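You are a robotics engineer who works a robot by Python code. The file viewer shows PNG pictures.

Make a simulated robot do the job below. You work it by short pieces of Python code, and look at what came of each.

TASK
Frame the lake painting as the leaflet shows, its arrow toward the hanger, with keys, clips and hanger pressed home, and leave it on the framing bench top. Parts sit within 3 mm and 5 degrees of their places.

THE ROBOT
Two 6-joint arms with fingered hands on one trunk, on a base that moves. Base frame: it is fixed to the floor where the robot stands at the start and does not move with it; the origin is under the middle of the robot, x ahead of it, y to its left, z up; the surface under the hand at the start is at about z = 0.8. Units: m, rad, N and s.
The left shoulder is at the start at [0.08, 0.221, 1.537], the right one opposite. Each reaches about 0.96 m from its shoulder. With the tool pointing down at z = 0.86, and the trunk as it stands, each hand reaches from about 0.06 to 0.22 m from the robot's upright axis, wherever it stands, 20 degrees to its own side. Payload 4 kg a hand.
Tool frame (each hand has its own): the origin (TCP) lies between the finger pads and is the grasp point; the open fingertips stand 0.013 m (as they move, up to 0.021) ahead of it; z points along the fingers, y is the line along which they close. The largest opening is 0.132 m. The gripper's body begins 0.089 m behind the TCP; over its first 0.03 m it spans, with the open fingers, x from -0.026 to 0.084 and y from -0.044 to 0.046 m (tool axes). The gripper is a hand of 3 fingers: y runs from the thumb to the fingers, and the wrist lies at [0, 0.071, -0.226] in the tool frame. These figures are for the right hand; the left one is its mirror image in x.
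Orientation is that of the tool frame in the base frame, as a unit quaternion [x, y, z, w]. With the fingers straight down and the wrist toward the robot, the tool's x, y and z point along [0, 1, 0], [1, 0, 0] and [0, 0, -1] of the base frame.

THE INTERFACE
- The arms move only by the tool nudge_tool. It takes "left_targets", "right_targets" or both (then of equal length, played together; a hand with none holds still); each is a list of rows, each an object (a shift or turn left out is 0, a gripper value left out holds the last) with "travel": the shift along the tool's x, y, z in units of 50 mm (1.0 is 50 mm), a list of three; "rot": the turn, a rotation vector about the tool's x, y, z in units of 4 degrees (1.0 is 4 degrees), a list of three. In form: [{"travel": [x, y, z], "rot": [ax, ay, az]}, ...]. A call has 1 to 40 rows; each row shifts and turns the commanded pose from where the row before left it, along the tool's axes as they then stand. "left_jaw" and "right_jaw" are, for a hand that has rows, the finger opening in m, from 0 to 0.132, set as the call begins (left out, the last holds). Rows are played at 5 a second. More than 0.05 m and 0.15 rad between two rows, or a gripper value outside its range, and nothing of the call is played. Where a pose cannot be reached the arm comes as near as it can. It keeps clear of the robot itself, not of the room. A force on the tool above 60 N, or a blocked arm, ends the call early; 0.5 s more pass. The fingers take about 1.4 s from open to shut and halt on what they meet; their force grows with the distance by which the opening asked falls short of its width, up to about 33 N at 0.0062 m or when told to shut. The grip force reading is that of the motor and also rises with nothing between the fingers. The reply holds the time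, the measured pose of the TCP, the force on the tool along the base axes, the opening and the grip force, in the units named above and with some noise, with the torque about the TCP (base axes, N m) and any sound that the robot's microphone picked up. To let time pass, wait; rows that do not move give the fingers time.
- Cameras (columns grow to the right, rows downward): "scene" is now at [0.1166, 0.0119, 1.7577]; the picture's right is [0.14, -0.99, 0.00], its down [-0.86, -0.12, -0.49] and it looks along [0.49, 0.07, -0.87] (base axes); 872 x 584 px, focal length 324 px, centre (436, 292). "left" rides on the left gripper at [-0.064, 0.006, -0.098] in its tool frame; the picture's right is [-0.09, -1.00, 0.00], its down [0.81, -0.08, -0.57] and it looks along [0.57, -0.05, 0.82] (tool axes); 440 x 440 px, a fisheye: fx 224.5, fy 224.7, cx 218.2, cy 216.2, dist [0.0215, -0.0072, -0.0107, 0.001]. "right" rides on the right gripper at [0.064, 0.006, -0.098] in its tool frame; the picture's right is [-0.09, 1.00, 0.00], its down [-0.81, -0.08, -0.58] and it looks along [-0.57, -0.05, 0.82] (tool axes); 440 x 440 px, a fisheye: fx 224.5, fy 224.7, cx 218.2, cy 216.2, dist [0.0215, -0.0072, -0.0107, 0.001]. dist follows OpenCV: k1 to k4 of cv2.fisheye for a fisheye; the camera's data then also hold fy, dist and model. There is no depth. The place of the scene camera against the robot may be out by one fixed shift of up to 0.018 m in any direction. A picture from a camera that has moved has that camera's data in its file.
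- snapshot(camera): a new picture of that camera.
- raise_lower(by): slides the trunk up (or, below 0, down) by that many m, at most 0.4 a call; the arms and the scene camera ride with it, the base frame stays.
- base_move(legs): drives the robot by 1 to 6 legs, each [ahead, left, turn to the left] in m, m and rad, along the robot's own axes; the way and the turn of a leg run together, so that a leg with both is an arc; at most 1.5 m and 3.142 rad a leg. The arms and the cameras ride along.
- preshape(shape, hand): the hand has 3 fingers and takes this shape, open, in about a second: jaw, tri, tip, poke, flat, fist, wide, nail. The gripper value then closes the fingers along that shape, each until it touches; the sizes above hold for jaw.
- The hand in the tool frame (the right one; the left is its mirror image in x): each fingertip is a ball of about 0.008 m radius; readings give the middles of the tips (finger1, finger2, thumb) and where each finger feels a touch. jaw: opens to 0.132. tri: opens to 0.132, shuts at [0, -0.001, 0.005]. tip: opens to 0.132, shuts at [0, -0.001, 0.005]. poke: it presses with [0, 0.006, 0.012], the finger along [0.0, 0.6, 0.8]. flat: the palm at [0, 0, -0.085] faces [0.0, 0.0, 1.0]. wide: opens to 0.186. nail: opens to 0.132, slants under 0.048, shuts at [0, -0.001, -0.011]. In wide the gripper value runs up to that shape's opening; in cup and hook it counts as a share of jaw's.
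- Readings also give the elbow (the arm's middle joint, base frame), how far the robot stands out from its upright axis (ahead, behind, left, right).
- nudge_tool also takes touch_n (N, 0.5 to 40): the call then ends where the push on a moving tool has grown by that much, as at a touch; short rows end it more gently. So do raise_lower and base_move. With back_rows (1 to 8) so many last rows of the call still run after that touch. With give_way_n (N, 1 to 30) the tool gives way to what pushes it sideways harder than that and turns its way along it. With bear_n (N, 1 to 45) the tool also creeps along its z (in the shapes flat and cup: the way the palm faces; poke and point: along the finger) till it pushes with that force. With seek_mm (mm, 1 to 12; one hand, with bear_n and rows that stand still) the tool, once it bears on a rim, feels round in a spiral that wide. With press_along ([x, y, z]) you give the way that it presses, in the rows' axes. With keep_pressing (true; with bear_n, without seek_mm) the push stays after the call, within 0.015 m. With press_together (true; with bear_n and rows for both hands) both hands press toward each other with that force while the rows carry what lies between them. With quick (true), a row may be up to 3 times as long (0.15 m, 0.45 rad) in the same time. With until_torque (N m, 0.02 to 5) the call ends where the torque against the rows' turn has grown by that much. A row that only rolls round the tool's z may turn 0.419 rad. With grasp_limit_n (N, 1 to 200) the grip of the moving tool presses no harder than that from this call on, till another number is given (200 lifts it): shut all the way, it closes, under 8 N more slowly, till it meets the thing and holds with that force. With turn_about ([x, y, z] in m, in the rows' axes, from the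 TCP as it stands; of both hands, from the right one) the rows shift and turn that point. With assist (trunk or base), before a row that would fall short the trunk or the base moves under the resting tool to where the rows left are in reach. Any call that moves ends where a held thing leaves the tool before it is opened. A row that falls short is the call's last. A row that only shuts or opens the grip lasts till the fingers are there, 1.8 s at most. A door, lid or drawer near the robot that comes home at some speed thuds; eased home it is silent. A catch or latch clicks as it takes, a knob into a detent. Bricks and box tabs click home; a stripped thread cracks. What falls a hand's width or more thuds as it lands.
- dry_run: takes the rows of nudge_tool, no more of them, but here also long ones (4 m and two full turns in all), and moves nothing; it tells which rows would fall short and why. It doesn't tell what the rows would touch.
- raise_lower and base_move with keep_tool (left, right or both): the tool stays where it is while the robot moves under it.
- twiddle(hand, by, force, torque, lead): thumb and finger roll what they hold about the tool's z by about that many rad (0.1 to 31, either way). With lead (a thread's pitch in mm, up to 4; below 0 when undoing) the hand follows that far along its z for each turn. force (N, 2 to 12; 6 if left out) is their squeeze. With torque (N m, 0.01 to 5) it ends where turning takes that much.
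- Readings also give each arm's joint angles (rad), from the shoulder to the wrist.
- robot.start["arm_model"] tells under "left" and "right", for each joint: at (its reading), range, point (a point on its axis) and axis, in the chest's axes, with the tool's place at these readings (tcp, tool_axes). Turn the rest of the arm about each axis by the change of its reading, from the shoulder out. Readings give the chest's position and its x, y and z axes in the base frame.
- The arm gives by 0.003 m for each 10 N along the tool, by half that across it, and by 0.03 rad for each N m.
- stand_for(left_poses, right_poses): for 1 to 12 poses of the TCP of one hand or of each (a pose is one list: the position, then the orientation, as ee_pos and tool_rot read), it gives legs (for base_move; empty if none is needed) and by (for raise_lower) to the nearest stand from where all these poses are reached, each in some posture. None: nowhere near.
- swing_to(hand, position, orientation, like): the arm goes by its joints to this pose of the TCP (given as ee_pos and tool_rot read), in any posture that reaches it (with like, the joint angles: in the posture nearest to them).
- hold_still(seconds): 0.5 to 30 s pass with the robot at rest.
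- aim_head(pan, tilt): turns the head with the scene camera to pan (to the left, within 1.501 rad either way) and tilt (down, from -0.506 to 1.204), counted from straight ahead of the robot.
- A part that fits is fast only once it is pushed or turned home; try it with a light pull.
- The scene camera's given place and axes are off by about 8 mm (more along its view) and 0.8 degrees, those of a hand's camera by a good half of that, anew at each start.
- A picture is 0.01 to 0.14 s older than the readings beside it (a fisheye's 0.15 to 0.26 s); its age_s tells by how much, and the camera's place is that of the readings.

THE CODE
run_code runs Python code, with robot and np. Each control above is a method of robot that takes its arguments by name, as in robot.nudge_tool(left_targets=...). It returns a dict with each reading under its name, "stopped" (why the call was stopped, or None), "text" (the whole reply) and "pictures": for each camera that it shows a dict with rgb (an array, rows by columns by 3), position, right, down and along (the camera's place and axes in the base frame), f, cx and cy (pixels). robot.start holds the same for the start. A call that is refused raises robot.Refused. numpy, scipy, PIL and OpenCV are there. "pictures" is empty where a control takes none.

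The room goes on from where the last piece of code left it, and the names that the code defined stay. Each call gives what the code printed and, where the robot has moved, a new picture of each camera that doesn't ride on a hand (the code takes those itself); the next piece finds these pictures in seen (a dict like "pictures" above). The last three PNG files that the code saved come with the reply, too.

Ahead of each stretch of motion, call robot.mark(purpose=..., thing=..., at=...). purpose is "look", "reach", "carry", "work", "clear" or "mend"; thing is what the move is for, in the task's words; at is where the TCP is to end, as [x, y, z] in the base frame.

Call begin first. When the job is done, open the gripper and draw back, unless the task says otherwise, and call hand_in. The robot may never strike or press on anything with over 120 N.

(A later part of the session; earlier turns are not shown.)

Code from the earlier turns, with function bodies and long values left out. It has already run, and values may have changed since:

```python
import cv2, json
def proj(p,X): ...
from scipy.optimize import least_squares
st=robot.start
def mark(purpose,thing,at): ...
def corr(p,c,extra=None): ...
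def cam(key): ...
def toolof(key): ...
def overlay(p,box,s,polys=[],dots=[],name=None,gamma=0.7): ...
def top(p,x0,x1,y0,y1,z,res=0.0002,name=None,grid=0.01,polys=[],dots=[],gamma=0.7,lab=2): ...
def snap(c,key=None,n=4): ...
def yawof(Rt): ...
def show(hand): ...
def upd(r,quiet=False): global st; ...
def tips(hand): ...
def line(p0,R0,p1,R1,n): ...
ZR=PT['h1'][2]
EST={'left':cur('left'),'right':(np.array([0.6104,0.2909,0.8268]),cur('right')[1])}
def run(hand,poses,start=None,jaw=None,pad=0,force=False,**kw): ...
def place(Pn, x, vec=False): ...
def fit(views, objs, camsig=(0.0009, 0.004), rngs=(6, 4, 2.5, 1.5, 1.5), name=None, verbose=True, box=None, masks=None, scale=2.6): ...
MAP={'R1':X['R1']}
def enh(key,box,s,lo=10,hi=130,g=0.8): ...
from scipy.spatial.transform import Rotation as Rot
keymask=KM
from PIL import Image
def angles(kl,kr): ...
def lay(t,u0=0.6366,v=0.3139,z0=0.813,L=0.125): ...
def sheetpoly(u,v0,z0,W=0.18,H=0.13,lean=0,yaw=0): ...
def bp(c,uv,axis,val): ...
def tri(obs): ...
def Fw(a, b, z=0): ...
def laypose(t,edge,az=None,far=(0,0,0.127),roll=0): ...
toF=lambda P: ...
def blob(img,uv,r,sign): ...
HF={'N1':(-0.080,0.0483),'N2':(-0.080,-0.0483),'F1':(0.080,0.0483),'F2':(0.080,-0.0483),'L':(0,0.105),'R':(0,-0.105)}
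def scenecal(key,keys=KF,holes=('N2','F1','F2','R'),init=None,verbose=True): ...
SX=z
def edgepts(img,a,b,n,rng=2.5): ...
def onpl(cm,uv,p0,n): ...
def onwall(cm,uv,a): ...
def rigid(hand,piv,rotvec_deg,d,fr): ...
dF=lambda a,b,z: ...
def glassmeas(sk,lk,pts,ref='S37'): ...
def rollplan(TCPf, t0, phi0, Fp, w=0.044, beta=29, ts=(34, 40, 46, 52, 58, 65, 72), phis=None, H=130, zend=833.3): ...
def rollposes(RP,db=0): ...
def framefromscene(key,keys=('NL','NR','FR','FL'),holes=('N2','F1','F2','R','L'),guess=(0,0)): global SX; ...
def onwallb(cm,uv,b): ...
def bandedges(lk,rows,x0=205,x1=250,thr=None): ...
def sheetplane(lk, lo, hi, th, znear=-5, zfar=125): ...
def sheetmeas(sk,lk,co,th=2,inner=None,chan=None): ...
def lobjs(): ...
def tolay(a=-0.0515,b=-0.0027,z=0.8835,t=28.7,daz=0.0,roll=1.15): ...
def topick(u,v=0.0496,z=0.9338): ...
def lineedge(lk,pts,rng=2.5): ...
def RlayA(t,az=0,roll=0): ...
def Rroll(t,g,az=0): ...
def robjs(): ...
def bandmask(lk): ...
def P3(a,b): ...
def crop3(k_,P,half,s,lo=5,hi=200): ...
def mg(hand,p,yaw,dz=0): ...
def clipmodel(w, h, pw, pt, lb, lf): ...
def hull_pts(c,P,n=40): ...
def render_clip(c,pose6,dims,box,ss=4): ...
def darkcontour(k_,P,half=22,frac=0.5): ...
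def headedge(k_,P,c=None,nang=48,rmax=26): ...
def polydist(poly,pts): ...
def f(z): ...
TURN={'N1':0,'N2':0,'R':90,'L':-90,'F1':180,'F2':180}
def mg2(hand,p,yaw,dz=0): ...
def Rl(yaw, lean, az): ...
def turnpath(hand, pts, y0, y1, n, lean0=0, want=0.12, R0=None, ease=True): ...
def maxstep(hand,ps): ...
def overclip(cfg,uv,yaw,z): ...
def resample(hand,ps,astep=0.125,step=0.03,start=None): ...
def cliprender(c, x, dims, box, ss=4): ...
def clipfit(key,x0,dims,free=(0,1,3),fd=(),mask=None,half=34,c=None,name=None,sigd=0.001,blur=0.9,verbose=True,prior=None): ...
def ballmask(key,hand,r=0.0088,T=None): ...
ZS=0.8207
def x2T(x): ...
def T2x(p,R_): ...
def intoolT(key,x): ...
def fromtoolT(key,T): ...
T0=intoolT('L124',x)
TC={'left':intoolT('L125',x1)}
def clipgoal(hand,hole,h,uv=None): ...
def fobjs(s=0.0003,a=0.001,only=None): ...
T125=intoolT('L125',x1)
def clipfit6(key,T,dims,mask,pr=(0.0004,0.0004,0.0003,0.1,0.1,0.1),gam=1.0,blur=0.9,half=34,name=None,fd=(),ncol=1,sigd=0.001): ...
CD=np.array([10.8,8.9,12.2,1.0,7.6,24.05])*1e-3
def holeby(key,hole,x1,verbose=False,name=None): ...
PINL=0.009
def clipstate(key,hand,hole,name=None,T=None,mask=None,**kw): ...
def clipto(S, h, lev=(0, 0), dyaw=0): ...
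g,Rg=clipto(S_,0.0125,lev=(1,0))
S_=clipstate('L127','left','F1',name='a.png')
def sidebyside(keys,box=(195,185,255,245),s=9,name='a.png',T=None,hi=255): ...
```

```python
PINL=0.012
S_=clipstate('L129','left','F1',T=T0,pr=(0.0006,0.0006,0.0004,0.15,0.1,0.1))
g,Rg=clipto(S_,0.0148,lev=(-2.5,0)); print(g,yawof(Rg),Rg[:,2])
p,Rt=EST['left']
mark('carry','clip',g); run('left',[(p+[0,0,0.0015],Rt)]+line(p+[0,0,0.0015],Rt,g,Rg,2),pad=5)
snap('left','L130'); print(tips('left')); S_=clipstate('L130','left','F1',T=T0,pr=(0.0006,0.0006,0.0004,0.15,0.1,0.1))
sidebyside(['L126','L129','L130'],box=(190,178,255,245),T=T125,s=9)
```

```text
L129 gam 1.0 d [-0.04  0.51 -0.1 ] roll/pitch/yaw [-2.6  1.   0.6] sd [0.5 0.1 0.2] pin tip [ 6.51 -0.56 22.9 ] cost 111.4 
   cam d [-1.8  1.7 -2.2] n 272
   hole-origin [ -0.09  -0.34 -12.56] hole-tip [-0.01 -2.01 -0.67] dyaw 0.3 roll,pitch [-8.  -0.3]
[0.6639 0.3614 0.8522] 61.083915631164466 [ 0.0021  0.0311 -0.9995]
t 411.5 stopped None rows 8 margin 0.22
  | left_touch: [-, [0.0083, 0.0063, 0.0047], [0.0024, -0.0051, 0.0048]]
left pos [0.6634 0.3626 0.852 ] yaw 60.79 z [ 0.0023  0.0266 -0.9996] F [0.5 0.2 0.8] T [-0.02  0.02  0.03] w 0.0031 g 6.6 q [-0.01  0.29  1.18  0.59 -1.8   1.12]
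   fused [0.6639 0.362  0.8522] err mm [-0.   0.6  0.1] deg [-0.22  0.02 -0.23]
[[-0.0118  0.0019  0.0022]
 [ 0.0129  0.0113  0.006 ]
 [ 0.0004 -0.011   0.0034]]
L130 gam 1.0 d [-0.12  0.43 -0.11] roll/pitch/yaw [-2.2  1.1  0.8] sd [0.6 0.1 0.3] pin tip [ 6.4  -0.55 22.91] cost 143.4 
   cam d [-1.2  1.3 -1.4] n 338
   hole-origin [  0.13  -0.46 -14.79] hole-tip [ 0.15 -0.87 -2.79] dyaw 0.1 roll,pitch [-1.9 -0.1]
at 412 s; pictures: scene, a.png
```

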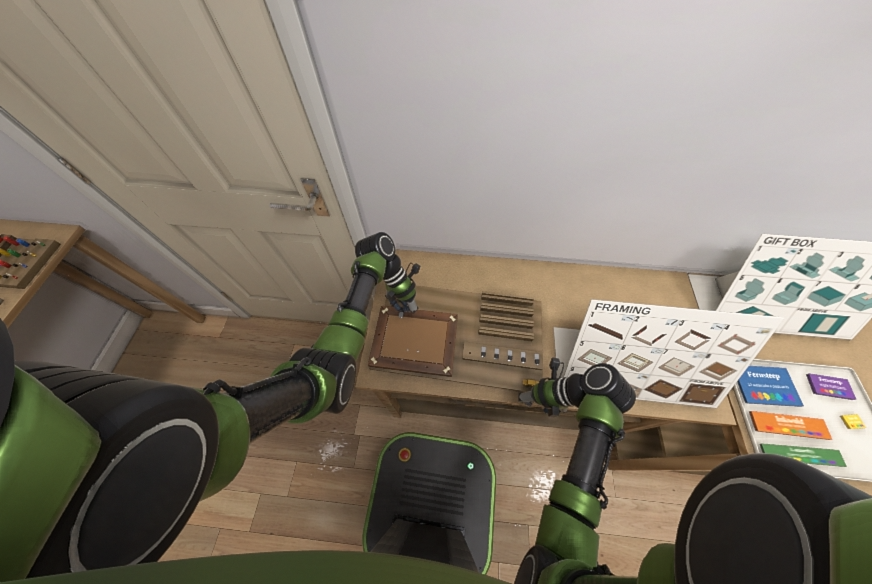

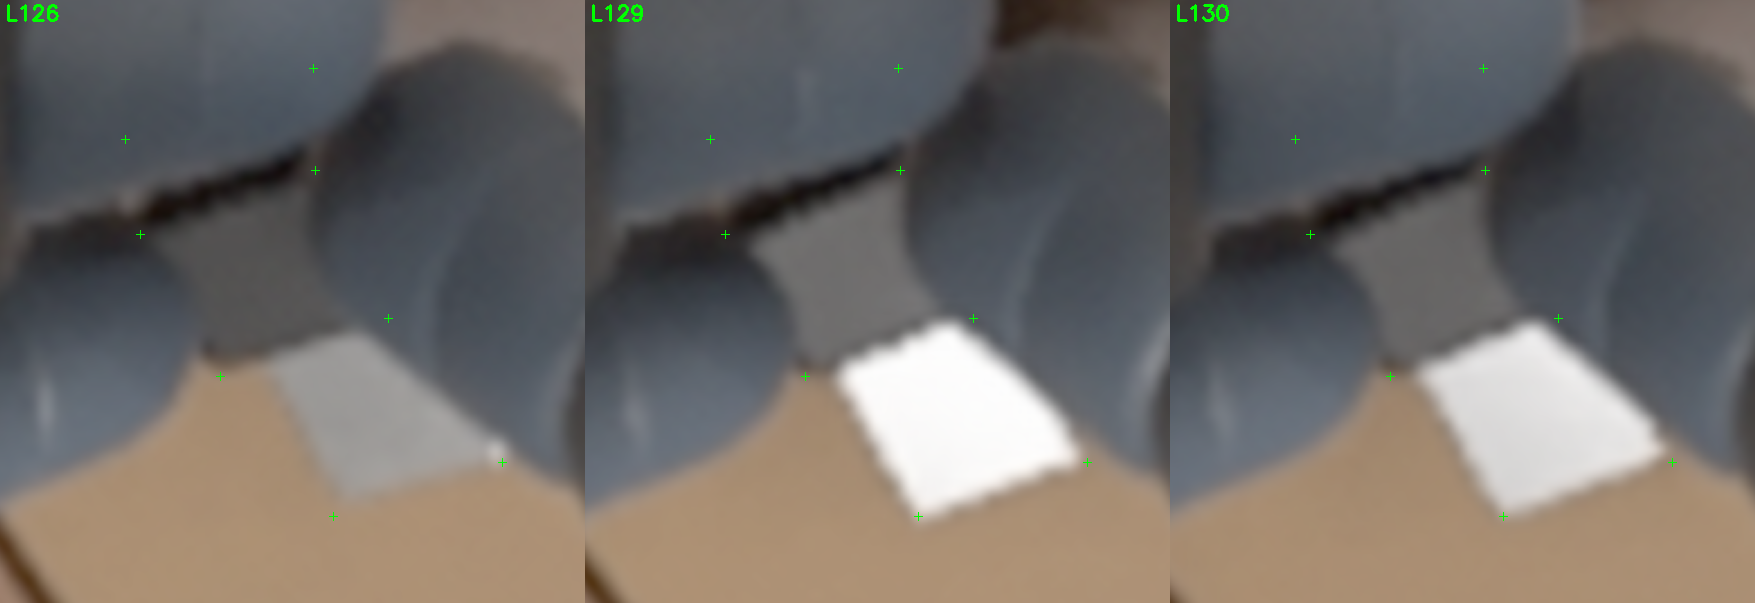

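```python
p,Rt=EST['left']; q=p+[0.0001,-0.0006,0]
ps=[(q-[0,0,h*1e-3],Rt) for h in (1.5,2.5,3.3,4.1,4.9,5.7,6.5,7.3,8.1,8.9,9.7)]
mark('carry','clip',ps[-1][0]); r=run('left',ps,pad=3,touch_n=1.5)
snap('left','L131'); print(tips('left')); S_=clipstate('L131','left','F1',T=T0,pr=(0.0006,0.0006,0.0004,0.15,0.1,0.1))
sidebyside(['L130','L131'],box=(190,178,255,245),T=T125,s=9)
```

```text
t 413.5 stopped stopped in row 7 (left hand): the force on the tool changed by as much as was asked; the commanded pose now lies on the row's line, as far along as the tool got rows 14 margin 0.223
  | left_touch: [-, [0.0087, 0.0063, 0.0052], [0.0031, -0.0036, 0.005]]
  | stopped in row 7 (left hand): the force on the tool changed by as much as was asked; the commanded pose now lies on the row's line, as far along as the tool got
left pos [0.6644 0.3599 0.8479] yaw 60.79 z [ 0.0023  0.0266 -0.9996] F [-0.7  0.2 -0.1] T [0.01 0.04 0.01] w 0.0031 g 6.4 q [-0.01  0.29  1.17  0.59 -1.78  1.11]
   fused [0.6643 0.3601 0.8481] err mm [ 0.3 -0.8  5.6] deg [ 0.01 -0.02 -0.  ]
[[-0.0118  0.0019  0.0022]
 [ 0.0129  0.0113  0.006 ]
 [-0.0001 -0.0098  0.0039]]
L131 gam 1.0 d [-0.    0.48 -0.08] roll/pitch/yaw [-2.9  0.6  0.3] sd [0.5 0.1 0.2] pin tip [ 6.72 -0.52 22.88] cost 157.5 
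   cam d [-1.2  1.8 -1.6] n 327
   hole-origin [  0.46   0.18 -10.59] hole-tip [ 0.57 -0.39  1.4 ] dyaw 0.5 roll,pitch [-2.7 -0.5]
at 413 s; pictures: scene, a.png
```

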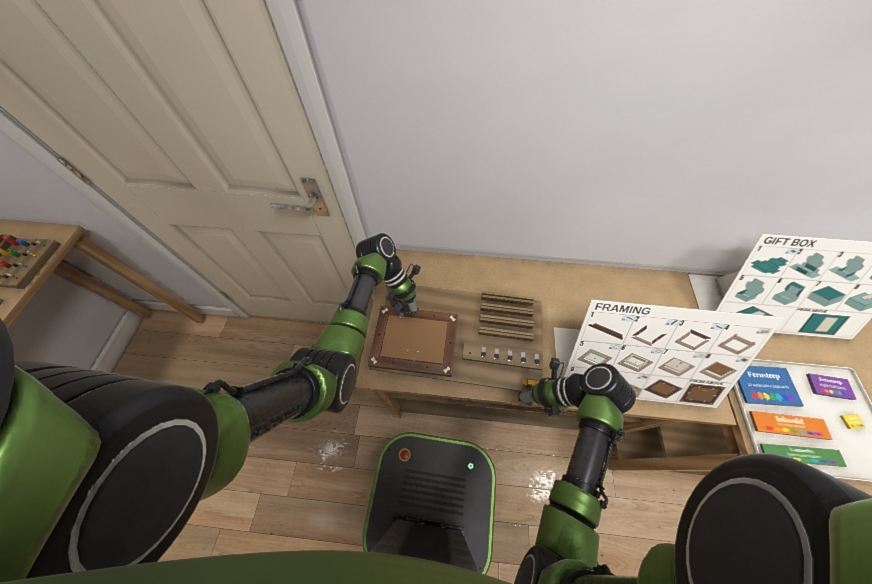

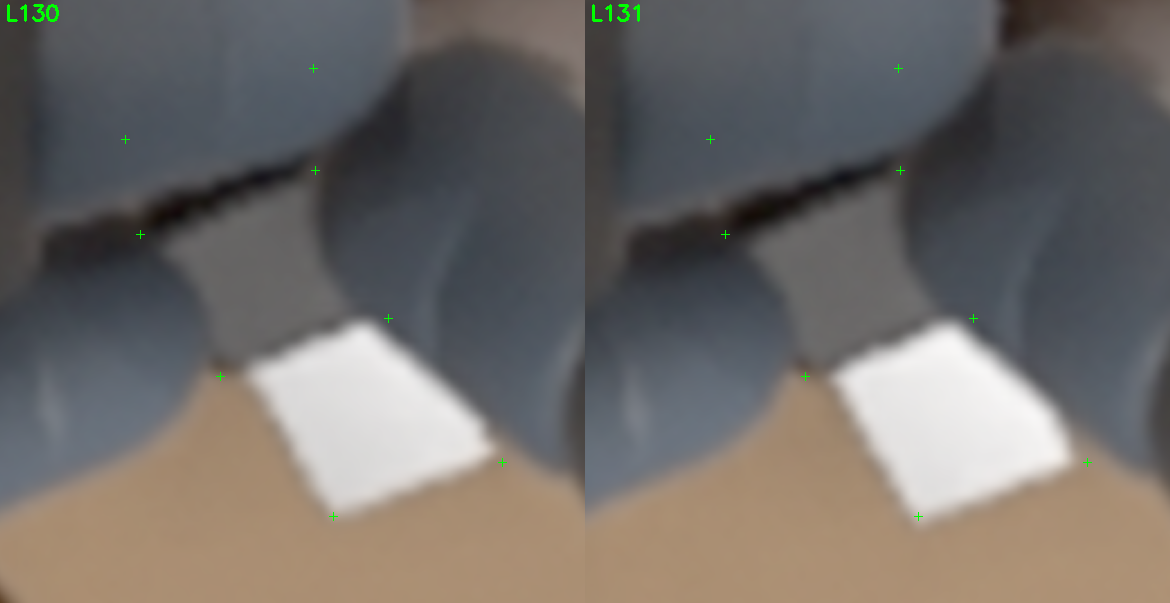

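```python
p,Rt=EST['left']; q=p+[0.0004,-0.0002,0]
ps=[(q-[0,0,h*1e-3],Rt) for h in (0.3,1.0,1.7,2.4,3.1,3.8,4.5,5.2,5.9)]
mark('carry','clip',ps[-1][0]); r=run('left',ps,pad=3,touch_n=2.2)
snap('left','L132'); print(tips('left')); S_=clipstate('L132','left','F1',T=T0,pr=(0.0006,0.0006,0.0004,0.15,0.1,0.1))
sidebyside(['L131','L132'],box=(190,178,255,245),T=T125,s=9)
```

```text
t 415.0 stopped stopped in row 5 (left hand): the force on the tool changed by as much as was asked; the commanded pose now lies on the row's line, as far along as the tool got rows 12 margin 0.233
  | left_touch: [-, [0.0096, 0.0067, 0.0068], [0.003, -0.0047, 0.0042]]
  | stopped in row 5 (left hand): the force on the tool changed by as much as was asked; the commanded pose now lies on the row's line, as far along as the tool got
left pos [0.6652 0.3599 0.8469] yaw 60.79 z [ 0.0023  0.0266 -0.9996] F [-0.4  0.9  1.2] T [0.01 0.02 0.02] w 0.0041 g 6.9 q [-0.01  0.29  1.16  0.59 -1.78  1.11]
   fused [0.6654 0.3598 0.8473] err mm [ 0.6 -0.   5.2] deg [-0.03  0.05 -0.04]
[[-0.0118  0.0019  0.0022]
 [ 0.012   0.0115  0.0054]
 [-0.0004 -0.0102  0.0032]]
L132 gam 1.0 d [-0.27 -0.24 -0.03] roll/pitch/yaw [ 8.3 -0.2  0.7] sd [1.1 0.3 0.7] pin tip [ 5.37 -2.84 22.59] cost 66.8 
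   cam d [-1.8  1.8 -1.8] n 325
   hole-origin [ -0.57   1.7  -10.28] hole-tip [-0.3   3.49  1.58] dyaw 0.1 roll,pitch [ 8.5 -1.5]
at 415 s; pictures: scene, a.png
```

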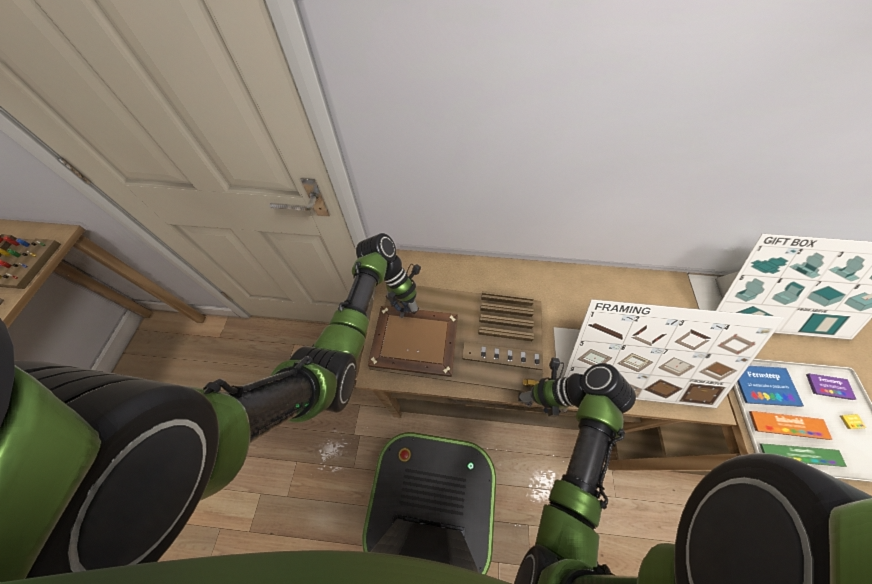

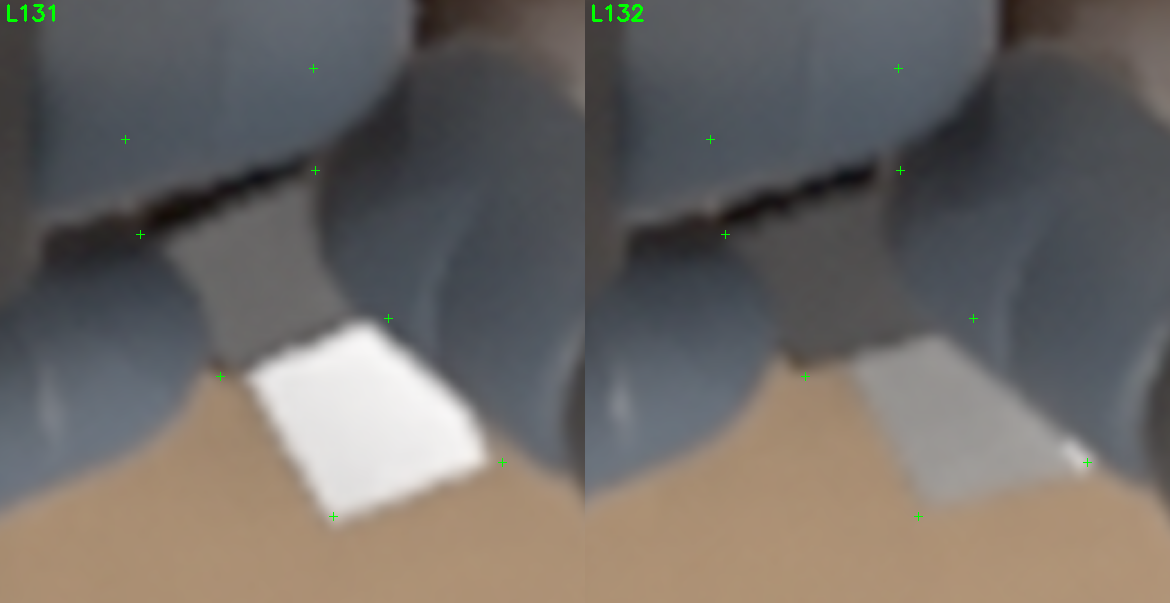

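```python
c=snap('right','R95',n=6)
Image.fromarray(enh('R95',(0,0,440,440),2.4,0,220,0.8)).save('a.png')
Image.fromarray(top(c,0.535,0.60,-0.06,0.18,ZS,res=0.0002)).save('b.png')
print(proj(c,np.array([0.5606,0.1495,ZS])),proj(c,S_['H']))
```

```text
[-11.8556  85.482 ] [-65.4335  99.0426]
at 415 s; pictures: a.png, b.png
```

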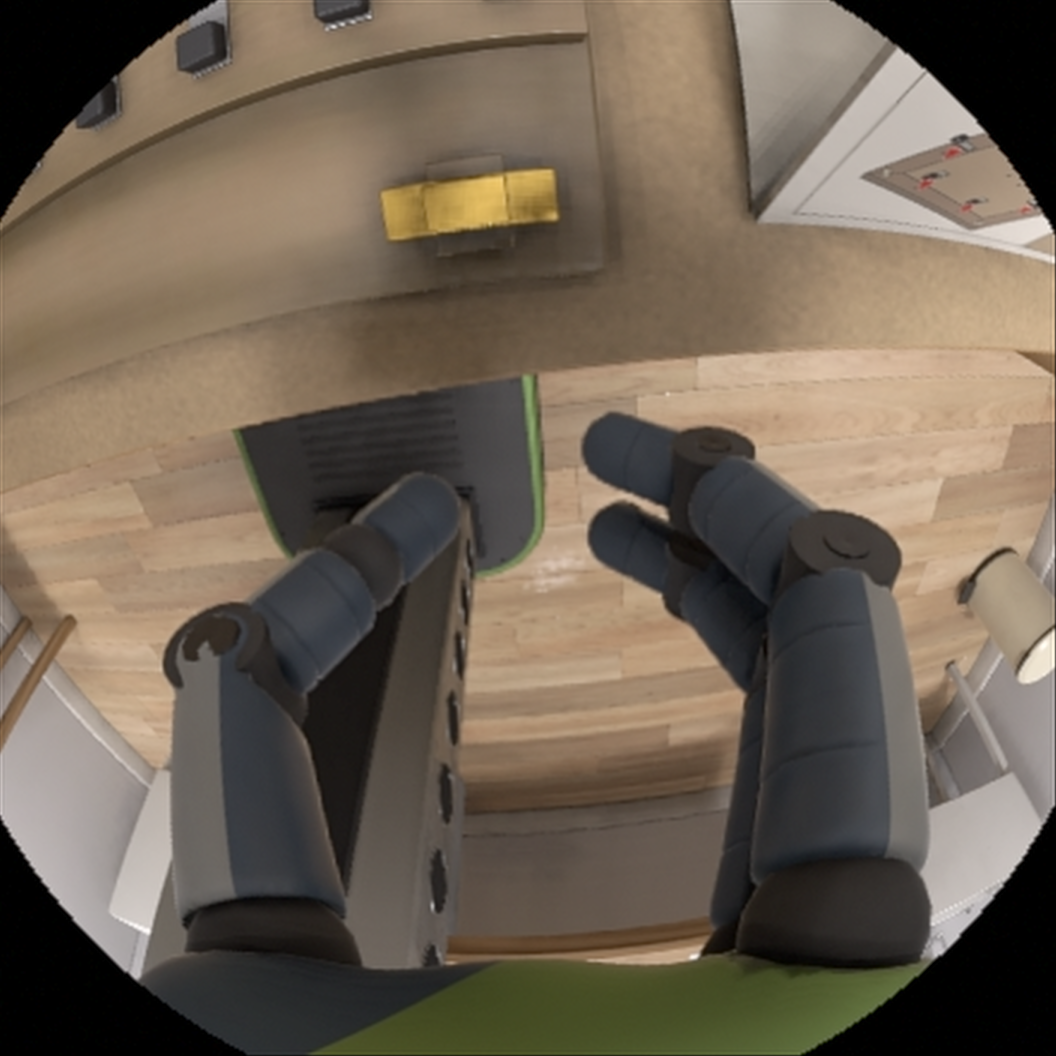

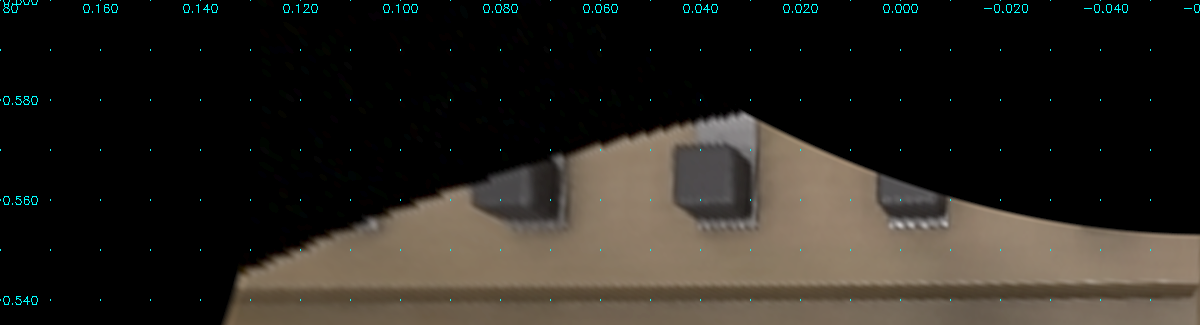

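```python
c=snap('scene','S60',n=10)
uv=proj(c,np.array([0.565,0.08,0.82]))
Image.fromarray(enh('S60',(uv[0]-45,uv[1]-20,uv[0]+45,uv[1]+20),14,0,230,0.9)).save('a.png')
Image.fromarray(top(c,0.53,0.61,-0.06,0.19,ZS,res=0.0002)).save('b.png')
```

```text
at 415 s; pictures: a.png, b.png
```

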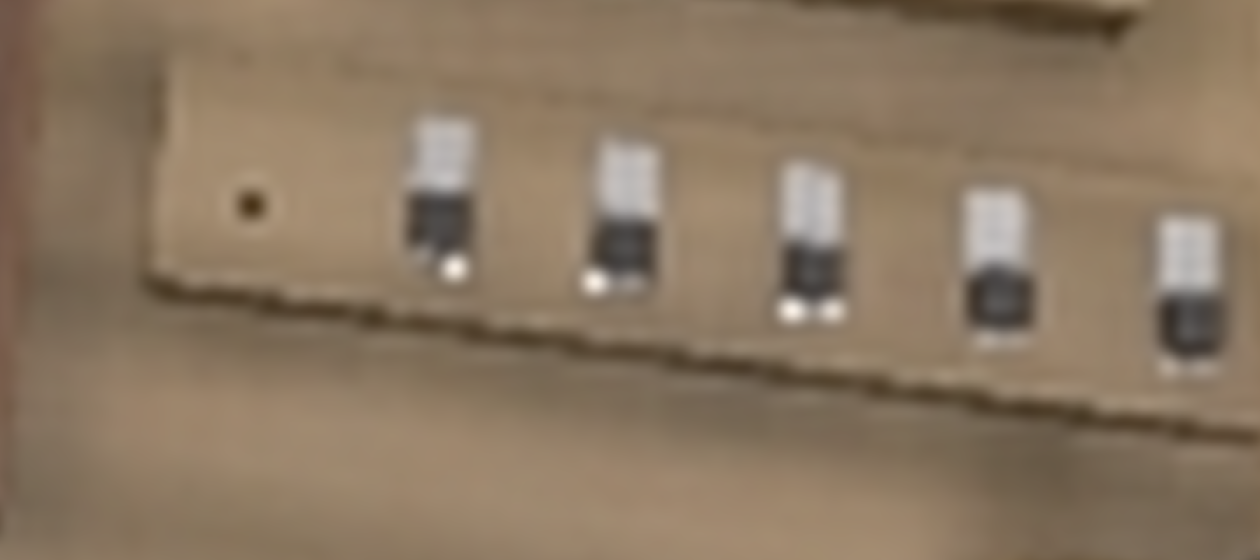

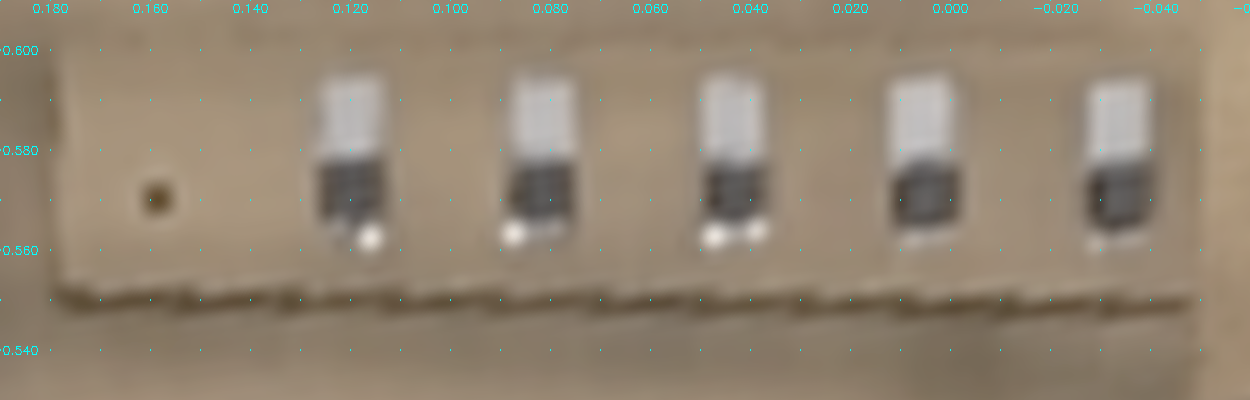

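```python
PINL=0.0104
p,Rt=EST['left']
ps=[(p+np.array([-0.0002,0.0037,0])*f,Rt) for f in np.arange(1,9)/8]
mark('work','clip',ps[-1][0]-[0,0,0.005]); r=run('left',ps,pad=2,bear_n=1.8)
snap('left','L133'); print(tips('left')); S_=clipstate('L133','left','F1',T=T0,pr=(0.0006,0.0006,0.0004,0.15,0.1,0.1))
sidebyside(['L132','L133'],box=(190,178,255,245),T=T125,s=9)
```

```text
t 417.5 stopped None rows 10 margin 0.23
  | left_touch: [-, [0.0082, 0.0056, 0.0116], [0.0018, -0.0032, 0.0074]]
left pos [0.6633 0.3659 0.8465] yaw 60.79 z [ 0.0023  0.0266 -0.9996] F [ 0.3  1.7 -0.4] T [-0.01  0.    0.  ] w 0.0018 g 7.2 q [-0.    0.29  1.16  0.59 -1.79  1.1 ]
   fused [0.6644 0.3652 0.8467] err mm [-0.7  1.7 -0.7] deg [ 0.02  0.01 -0.03]
[[-0.0115  0.003   0.0031]
 [ 0.0116  0.0083  0.004 ]
 [-0.0005 -0.0069  0.0026]]
L133 gam 1.0 d [ 0.   -0.08  0.02] roll/pitch/yaw [-2.5 -2.5 -2.2] sd [7.2 2.6 4.3] pin tip [ 7.75 -0.59 22.77] cost 24.8 
   cam d [-2.3  2.1 -0.8] n 314
   hole-origin [ 0.95 -5.01 -9.31] hole-tip [ 1.62 -5.42  1.06] dyaw 2.8 roll,pitch [-2.2 -3.8]
at 418 s; pictures: scene, a.png
```

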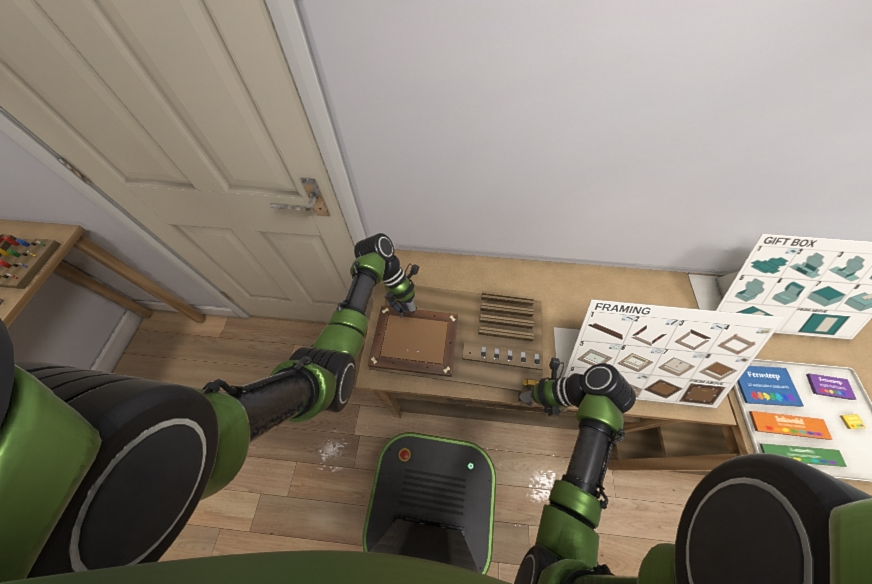

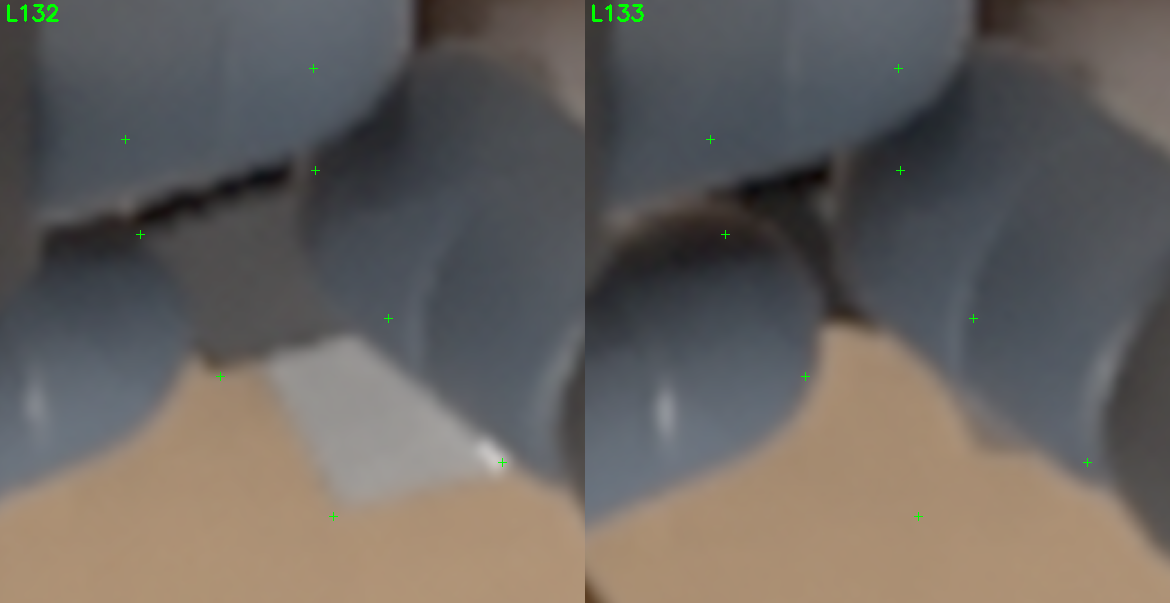

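```python
snap('left','L134',n=8)
Image.fromarray(enh('L134',(160,140,290,270),9,0,220,0.6)).save('a.png')
c=snap('scene','S61',n=8); uv=proj(c,np.array([0.665,0.37,0.83]))
Image.fromarray(enh('S61',(uv[0]-25,uv[1]-20,uv[0]+25,uv[1]+20),20,0,230,0.8)).save('b.png')
print(st['left_touch'])
```

```text
[None, [0.0082, 0.0056, 0.0116], [0.0018, -0.0032, 0.0074]]
at 418 s; pictures: a.png, b.png
```

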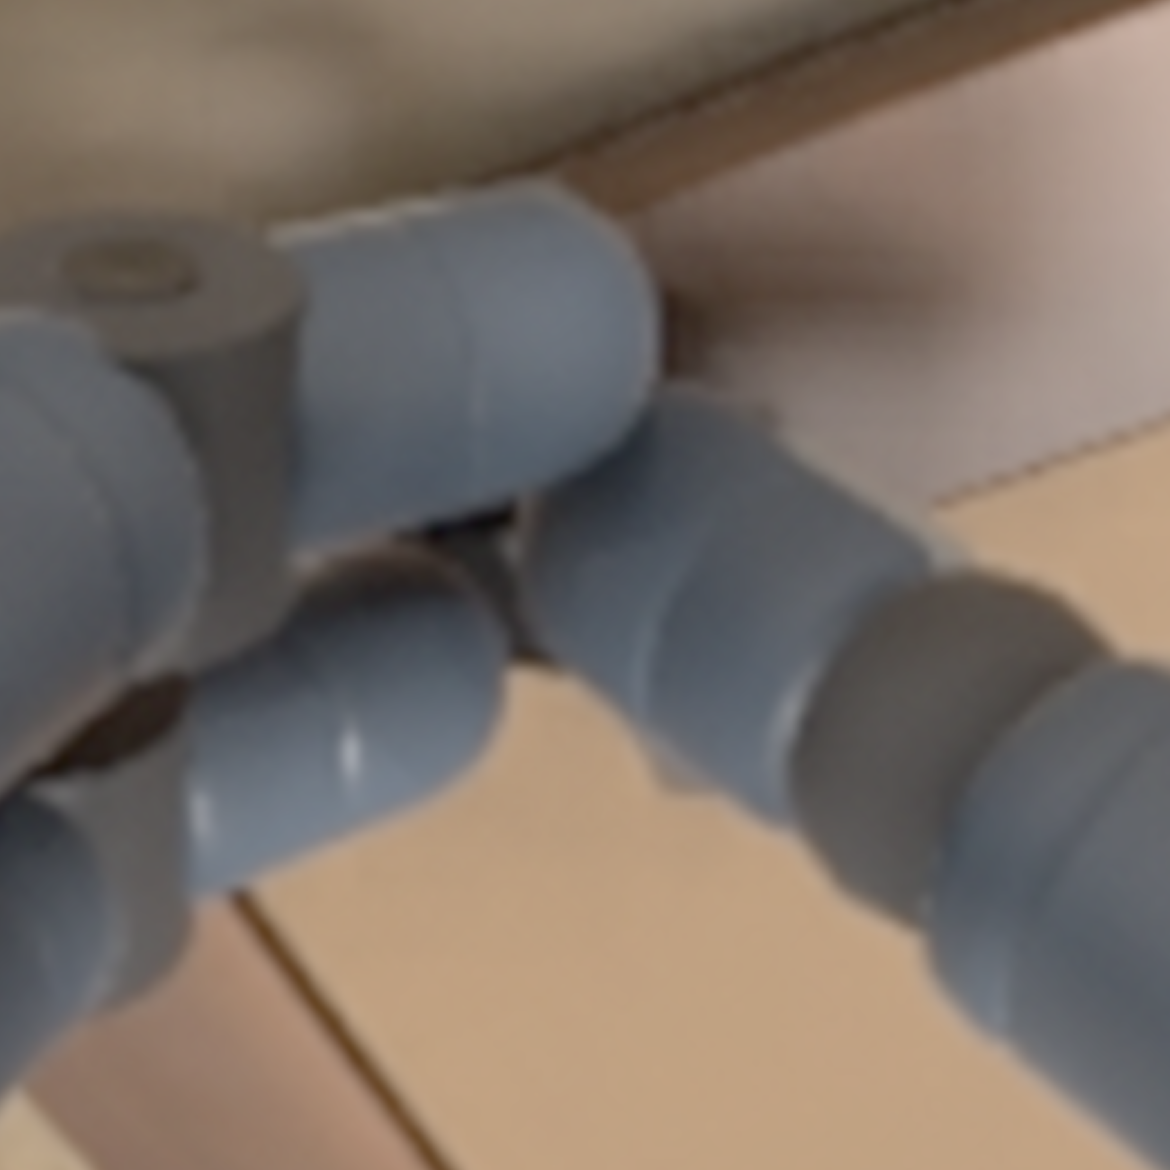

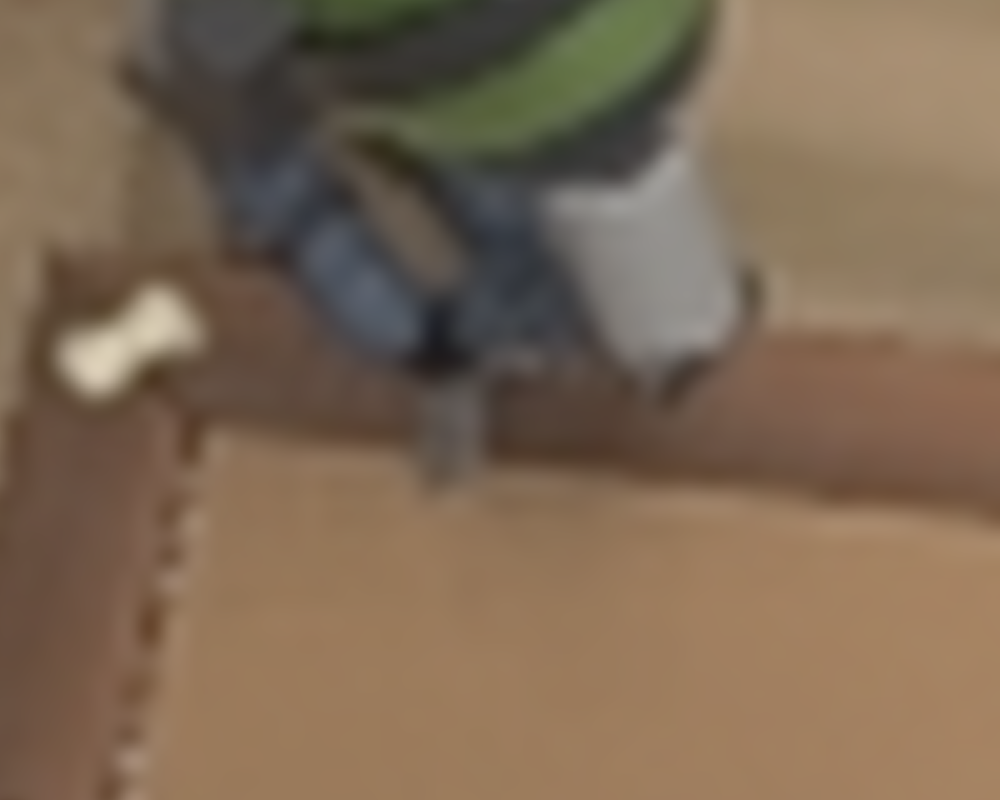

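```python
def edgefit(key,T,obs,pr=(0.002,0.002,0.002,0.6,0.15,0.15),name=None,extra=None):
    # obs: list of (a,b,uv): pixel uv lies on the clip's edge a-b (a==b: a corner)
    c=cam(key); p0,R0=x2T(fromtoolT(key,T)); piv=np.array([0,0,0.0085])
    def un(z): R_=R0@Rot.from_rotvec(z[3:6]).as_matrix(); return T2x(p0+R0@(piv+z[:3])-R_@piv,R_)
    def f(z):
        x=un(z); r=[]
        for a,b,uv in obs:
            A,B=proj(c,place(np.array([a,b],float),x))
            if np.allclose(a,b): r+=list(A-uv)
            else: t=(B-A)/np.linalg.norm(B-A); r.append(t[0]*(uv[1]-A[1])-t[1]*(uv[0]-A[0]))
        return np.r_[np.array(r)/0.35,z/np.array(pr),extra(x) if extra else []]
    sol=least_squares(f,np.r_[0,0,0,0.4,0,0],x_scale=[1e-3]*3+[0.05]*3); z=sol.x; x=un(z); sd=np.sqrt(np.diag(np.linalg.inv(sol.jac.T@sol.jac)))
    print('d',(z[:3]*1e3).round(2),np.degrees(z[3:]).round(1),'sd',(sd[:3]*1e3).round(2),np.degrees(sd[3:]).round(1),'res',sol.fun.round(1))
    if name:
        hd,pl=clipmodel(*CD); overlay(c,(180,170,270,250),12,polys=[hull_pts(c,place(hd,x)),proj(c,place(hd[4:],x)),proj(c,place(pl[4:],x))],dots=[np.array([o[2] for o in obs])],name=name,gamma=0.55)
    return x
hd,pl=clipmodel(*CD); print(proj(cam('L132'),place(pl[4:],fromtoolT('L132',T0))),proj(cam('L132'),place(hd[4:],fromtoolT('L132',T0))))
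FL_,FR_,BR_,BL_=None,None,None,None
tp_=pl[4:]; ht=hd[4:]
obs=[(tp_[1],tp_[1],np.array([234.2,227.8])),(tp_[0],tp_[1],np.array([239,228.2])),(tp_[1],tp_[2],np.array([230.5,222.3])),
     (ht[0],ht[1],np.array([217,213.6])),(ht[0],ht[1],np.array([222,214.6])),(ht[2],ht[3],np.array([208.5,200.2])),(ht[2],ht[3],np.array([216,199.3]))]
x=edgefit('L134',T0,obs,name='a.png')
H,fy=holeby('L134','F1',x); tip=place(np.array([[0,0,-PINL]]),x)[0]; print('hole-origin',((H-x[:3])*1e3).round(1),'hole-tip',((H-tip)*1e3).round(1),np.degrees(x[3:]).round(1))
Tn=intoolT('L134',x); print((place(ht,T2x(*Tn))*1e3).round(1))
```

```text
[[245.3809 229.8497]
 [226.6426 235.9136]
 [203.4361 194.2696]
 [224.1558 186.3027]] [[232.6075 214.0467]
 [213.994  220.4912]
 [205.0801 204.8258]
 [224.3588 197.6761]]
d [-0.05 -0.26 -2.38] [30.7  2.1  1. ] sd [1.02 1.48 1.55] [4.2 0.9 2.7] res [-0.6 -0.1 -0.4 -0.8  2.8  0.1  1.7  0.1 -0.  -0.1 -1.2  0.9  0.2  0.1]
   cam d [-2.3  2.1 -0.8] n 314
hole-origin [ 0.2 -0.5 -8.1] hole-tip [-0.   4.9  0.8] [-178.2   31.     0.6]
[[ 9.1 -6.7  4.5]
 [13.8  1.2 10.3]
 [ 4.5  6.7 10.2]
 [-0.1 -1.1  4.4]]
at 418 s; pictures: a.png
```

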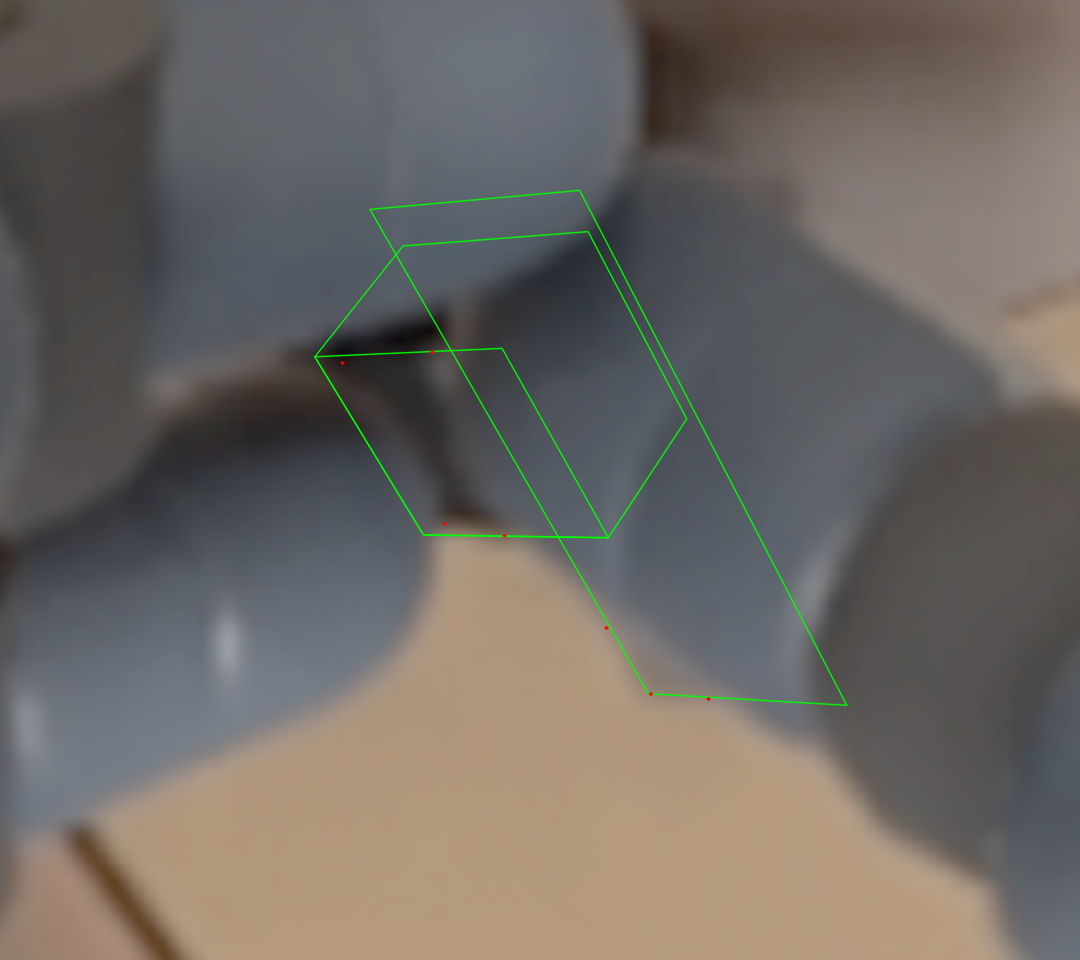

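```python
def boxdist(P,x):
    p,R_=x2T(x); q=R_.T@(P-p)-[0,0,(CD[1]+CD[3])/2]; hw=np.array([CD[0]/2,CD[0]/2,(CD[1]-CD[3])/2]); return np.linalg.norm(np.maximum(np.abs(q)-hw,0))
tp,Rt=toolof('L134'); TP=tips('left')
tp2,Rt2=toolof('L132'); _,x132,_=clipfit6('L132',T0,CD,ballmask('L132','left',T=np.array([[-0.0118,0.0019,0.0022],[0.012,0.0115,0.0054],[-0.0004,-0.0102,0.0032]])),pr=(0.0006,0.0006,0.0004,0.15,0.1,0.1))
print('pen before',[round((0.008-boxdist(tp2+Rt2@t,x132))*1e3,2) for t in ([0.012,0.0115,0.0054],[-0.0004,-0.0102,0.0032])])
ex=lambda x:[(0.008-boxdist(tp+Rt@t,x)-0.0012)/0.0006 for t in TP[1:]]
x=edgefit('L134',T0,obs,extra=ex); tip=place(np.array([[0,0,-PINL]]),x)[0]; print('hole-origin',((H-x[:3])*1e3).round(1),'hole-tip',((H-tip)*1e3).round(1),np.degrees(x[3:]).round(1))
Tn,x2,_=clipfit6('L134',intoolT('L134',x),CD,ballmask('L134','left',r=0.0084),pr=(0.0008,0.0008,0.0006,0.2,0.1,0.1),name='a.png')
tip=place(np.array([[0,0,-PINL]]),x2)[0]; print('hole-origin',((H-x2[:3])*1e3).round(1),'hole-tip',((H-tip)*1e3).round(1),np.degrees(x2[3:]).round(1))
c=corr(cam('S61'),np.zeros(6),SX); s60=corr(cam('S60'),np.zeros(6),SX)
uv=proj(c,x[:3]); box=(uv[0]-14,uv[1]-14,uv[0]+14,uv[1]+14)
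ims=[overlay(cc,box,24,polys=[hull_pts(cc,place(hd,xx)),proj(cc,place(pl[4:],xx)),proj(cc,place(np.array([[0,0,0],[0,0,-PINL]]),xx))],dots=[proj(cc,H)]) for cc,xx in((s60,x132),(c,x))]
Image.fromarray(np.vstack([np.hstack(ims),np.hstack([overlay(cc,box,24) for cc in(s60,c)])])).save('b.png')
```

```text
L132 gam 1.0 d [-0.27 -0.24 -0.03] roll/pitch/yaw [ 8.3 -0.2  0.7] sd [1.1 0.3 0.7] pin tip [ 5.37 -2.84 22.59] cost 66.8 
pen before [np.float64(0.7), np.float64(0.88)]
d [-0.8  -1.76 -2.14] [34.1  1.8  4.1] sd [0.53 0.68 0.58] [3.  0.5 1.4] res [-0.3 -0.3 -0.5 -0.3  3.   0.4  1.7  0.4 -0.4 -0.9 -1.1  1.   0.2  0.5 -0.9  0.5]
hole-origin [-0.6 -1.6 -8.6] hole-tip [-1.   4.3  0. ] [-175.3   34.3   -0.8]
L134 gam 1.0 d [-0.23  0.05 -0.16] roll/pitch/yaw [ 2.3 -1.5 -0.7] sd [3.1 0.8 1.8] pin tip [ 1.05 -7.79 21.37] cost 7.2 
hole-origin [-0.7 -1.2 -8.7] hole-tip [-0.8  5.1 -0.3] [-176.7   36.6   -1.5]
at 418 s; pictures: a.png, b.png
```

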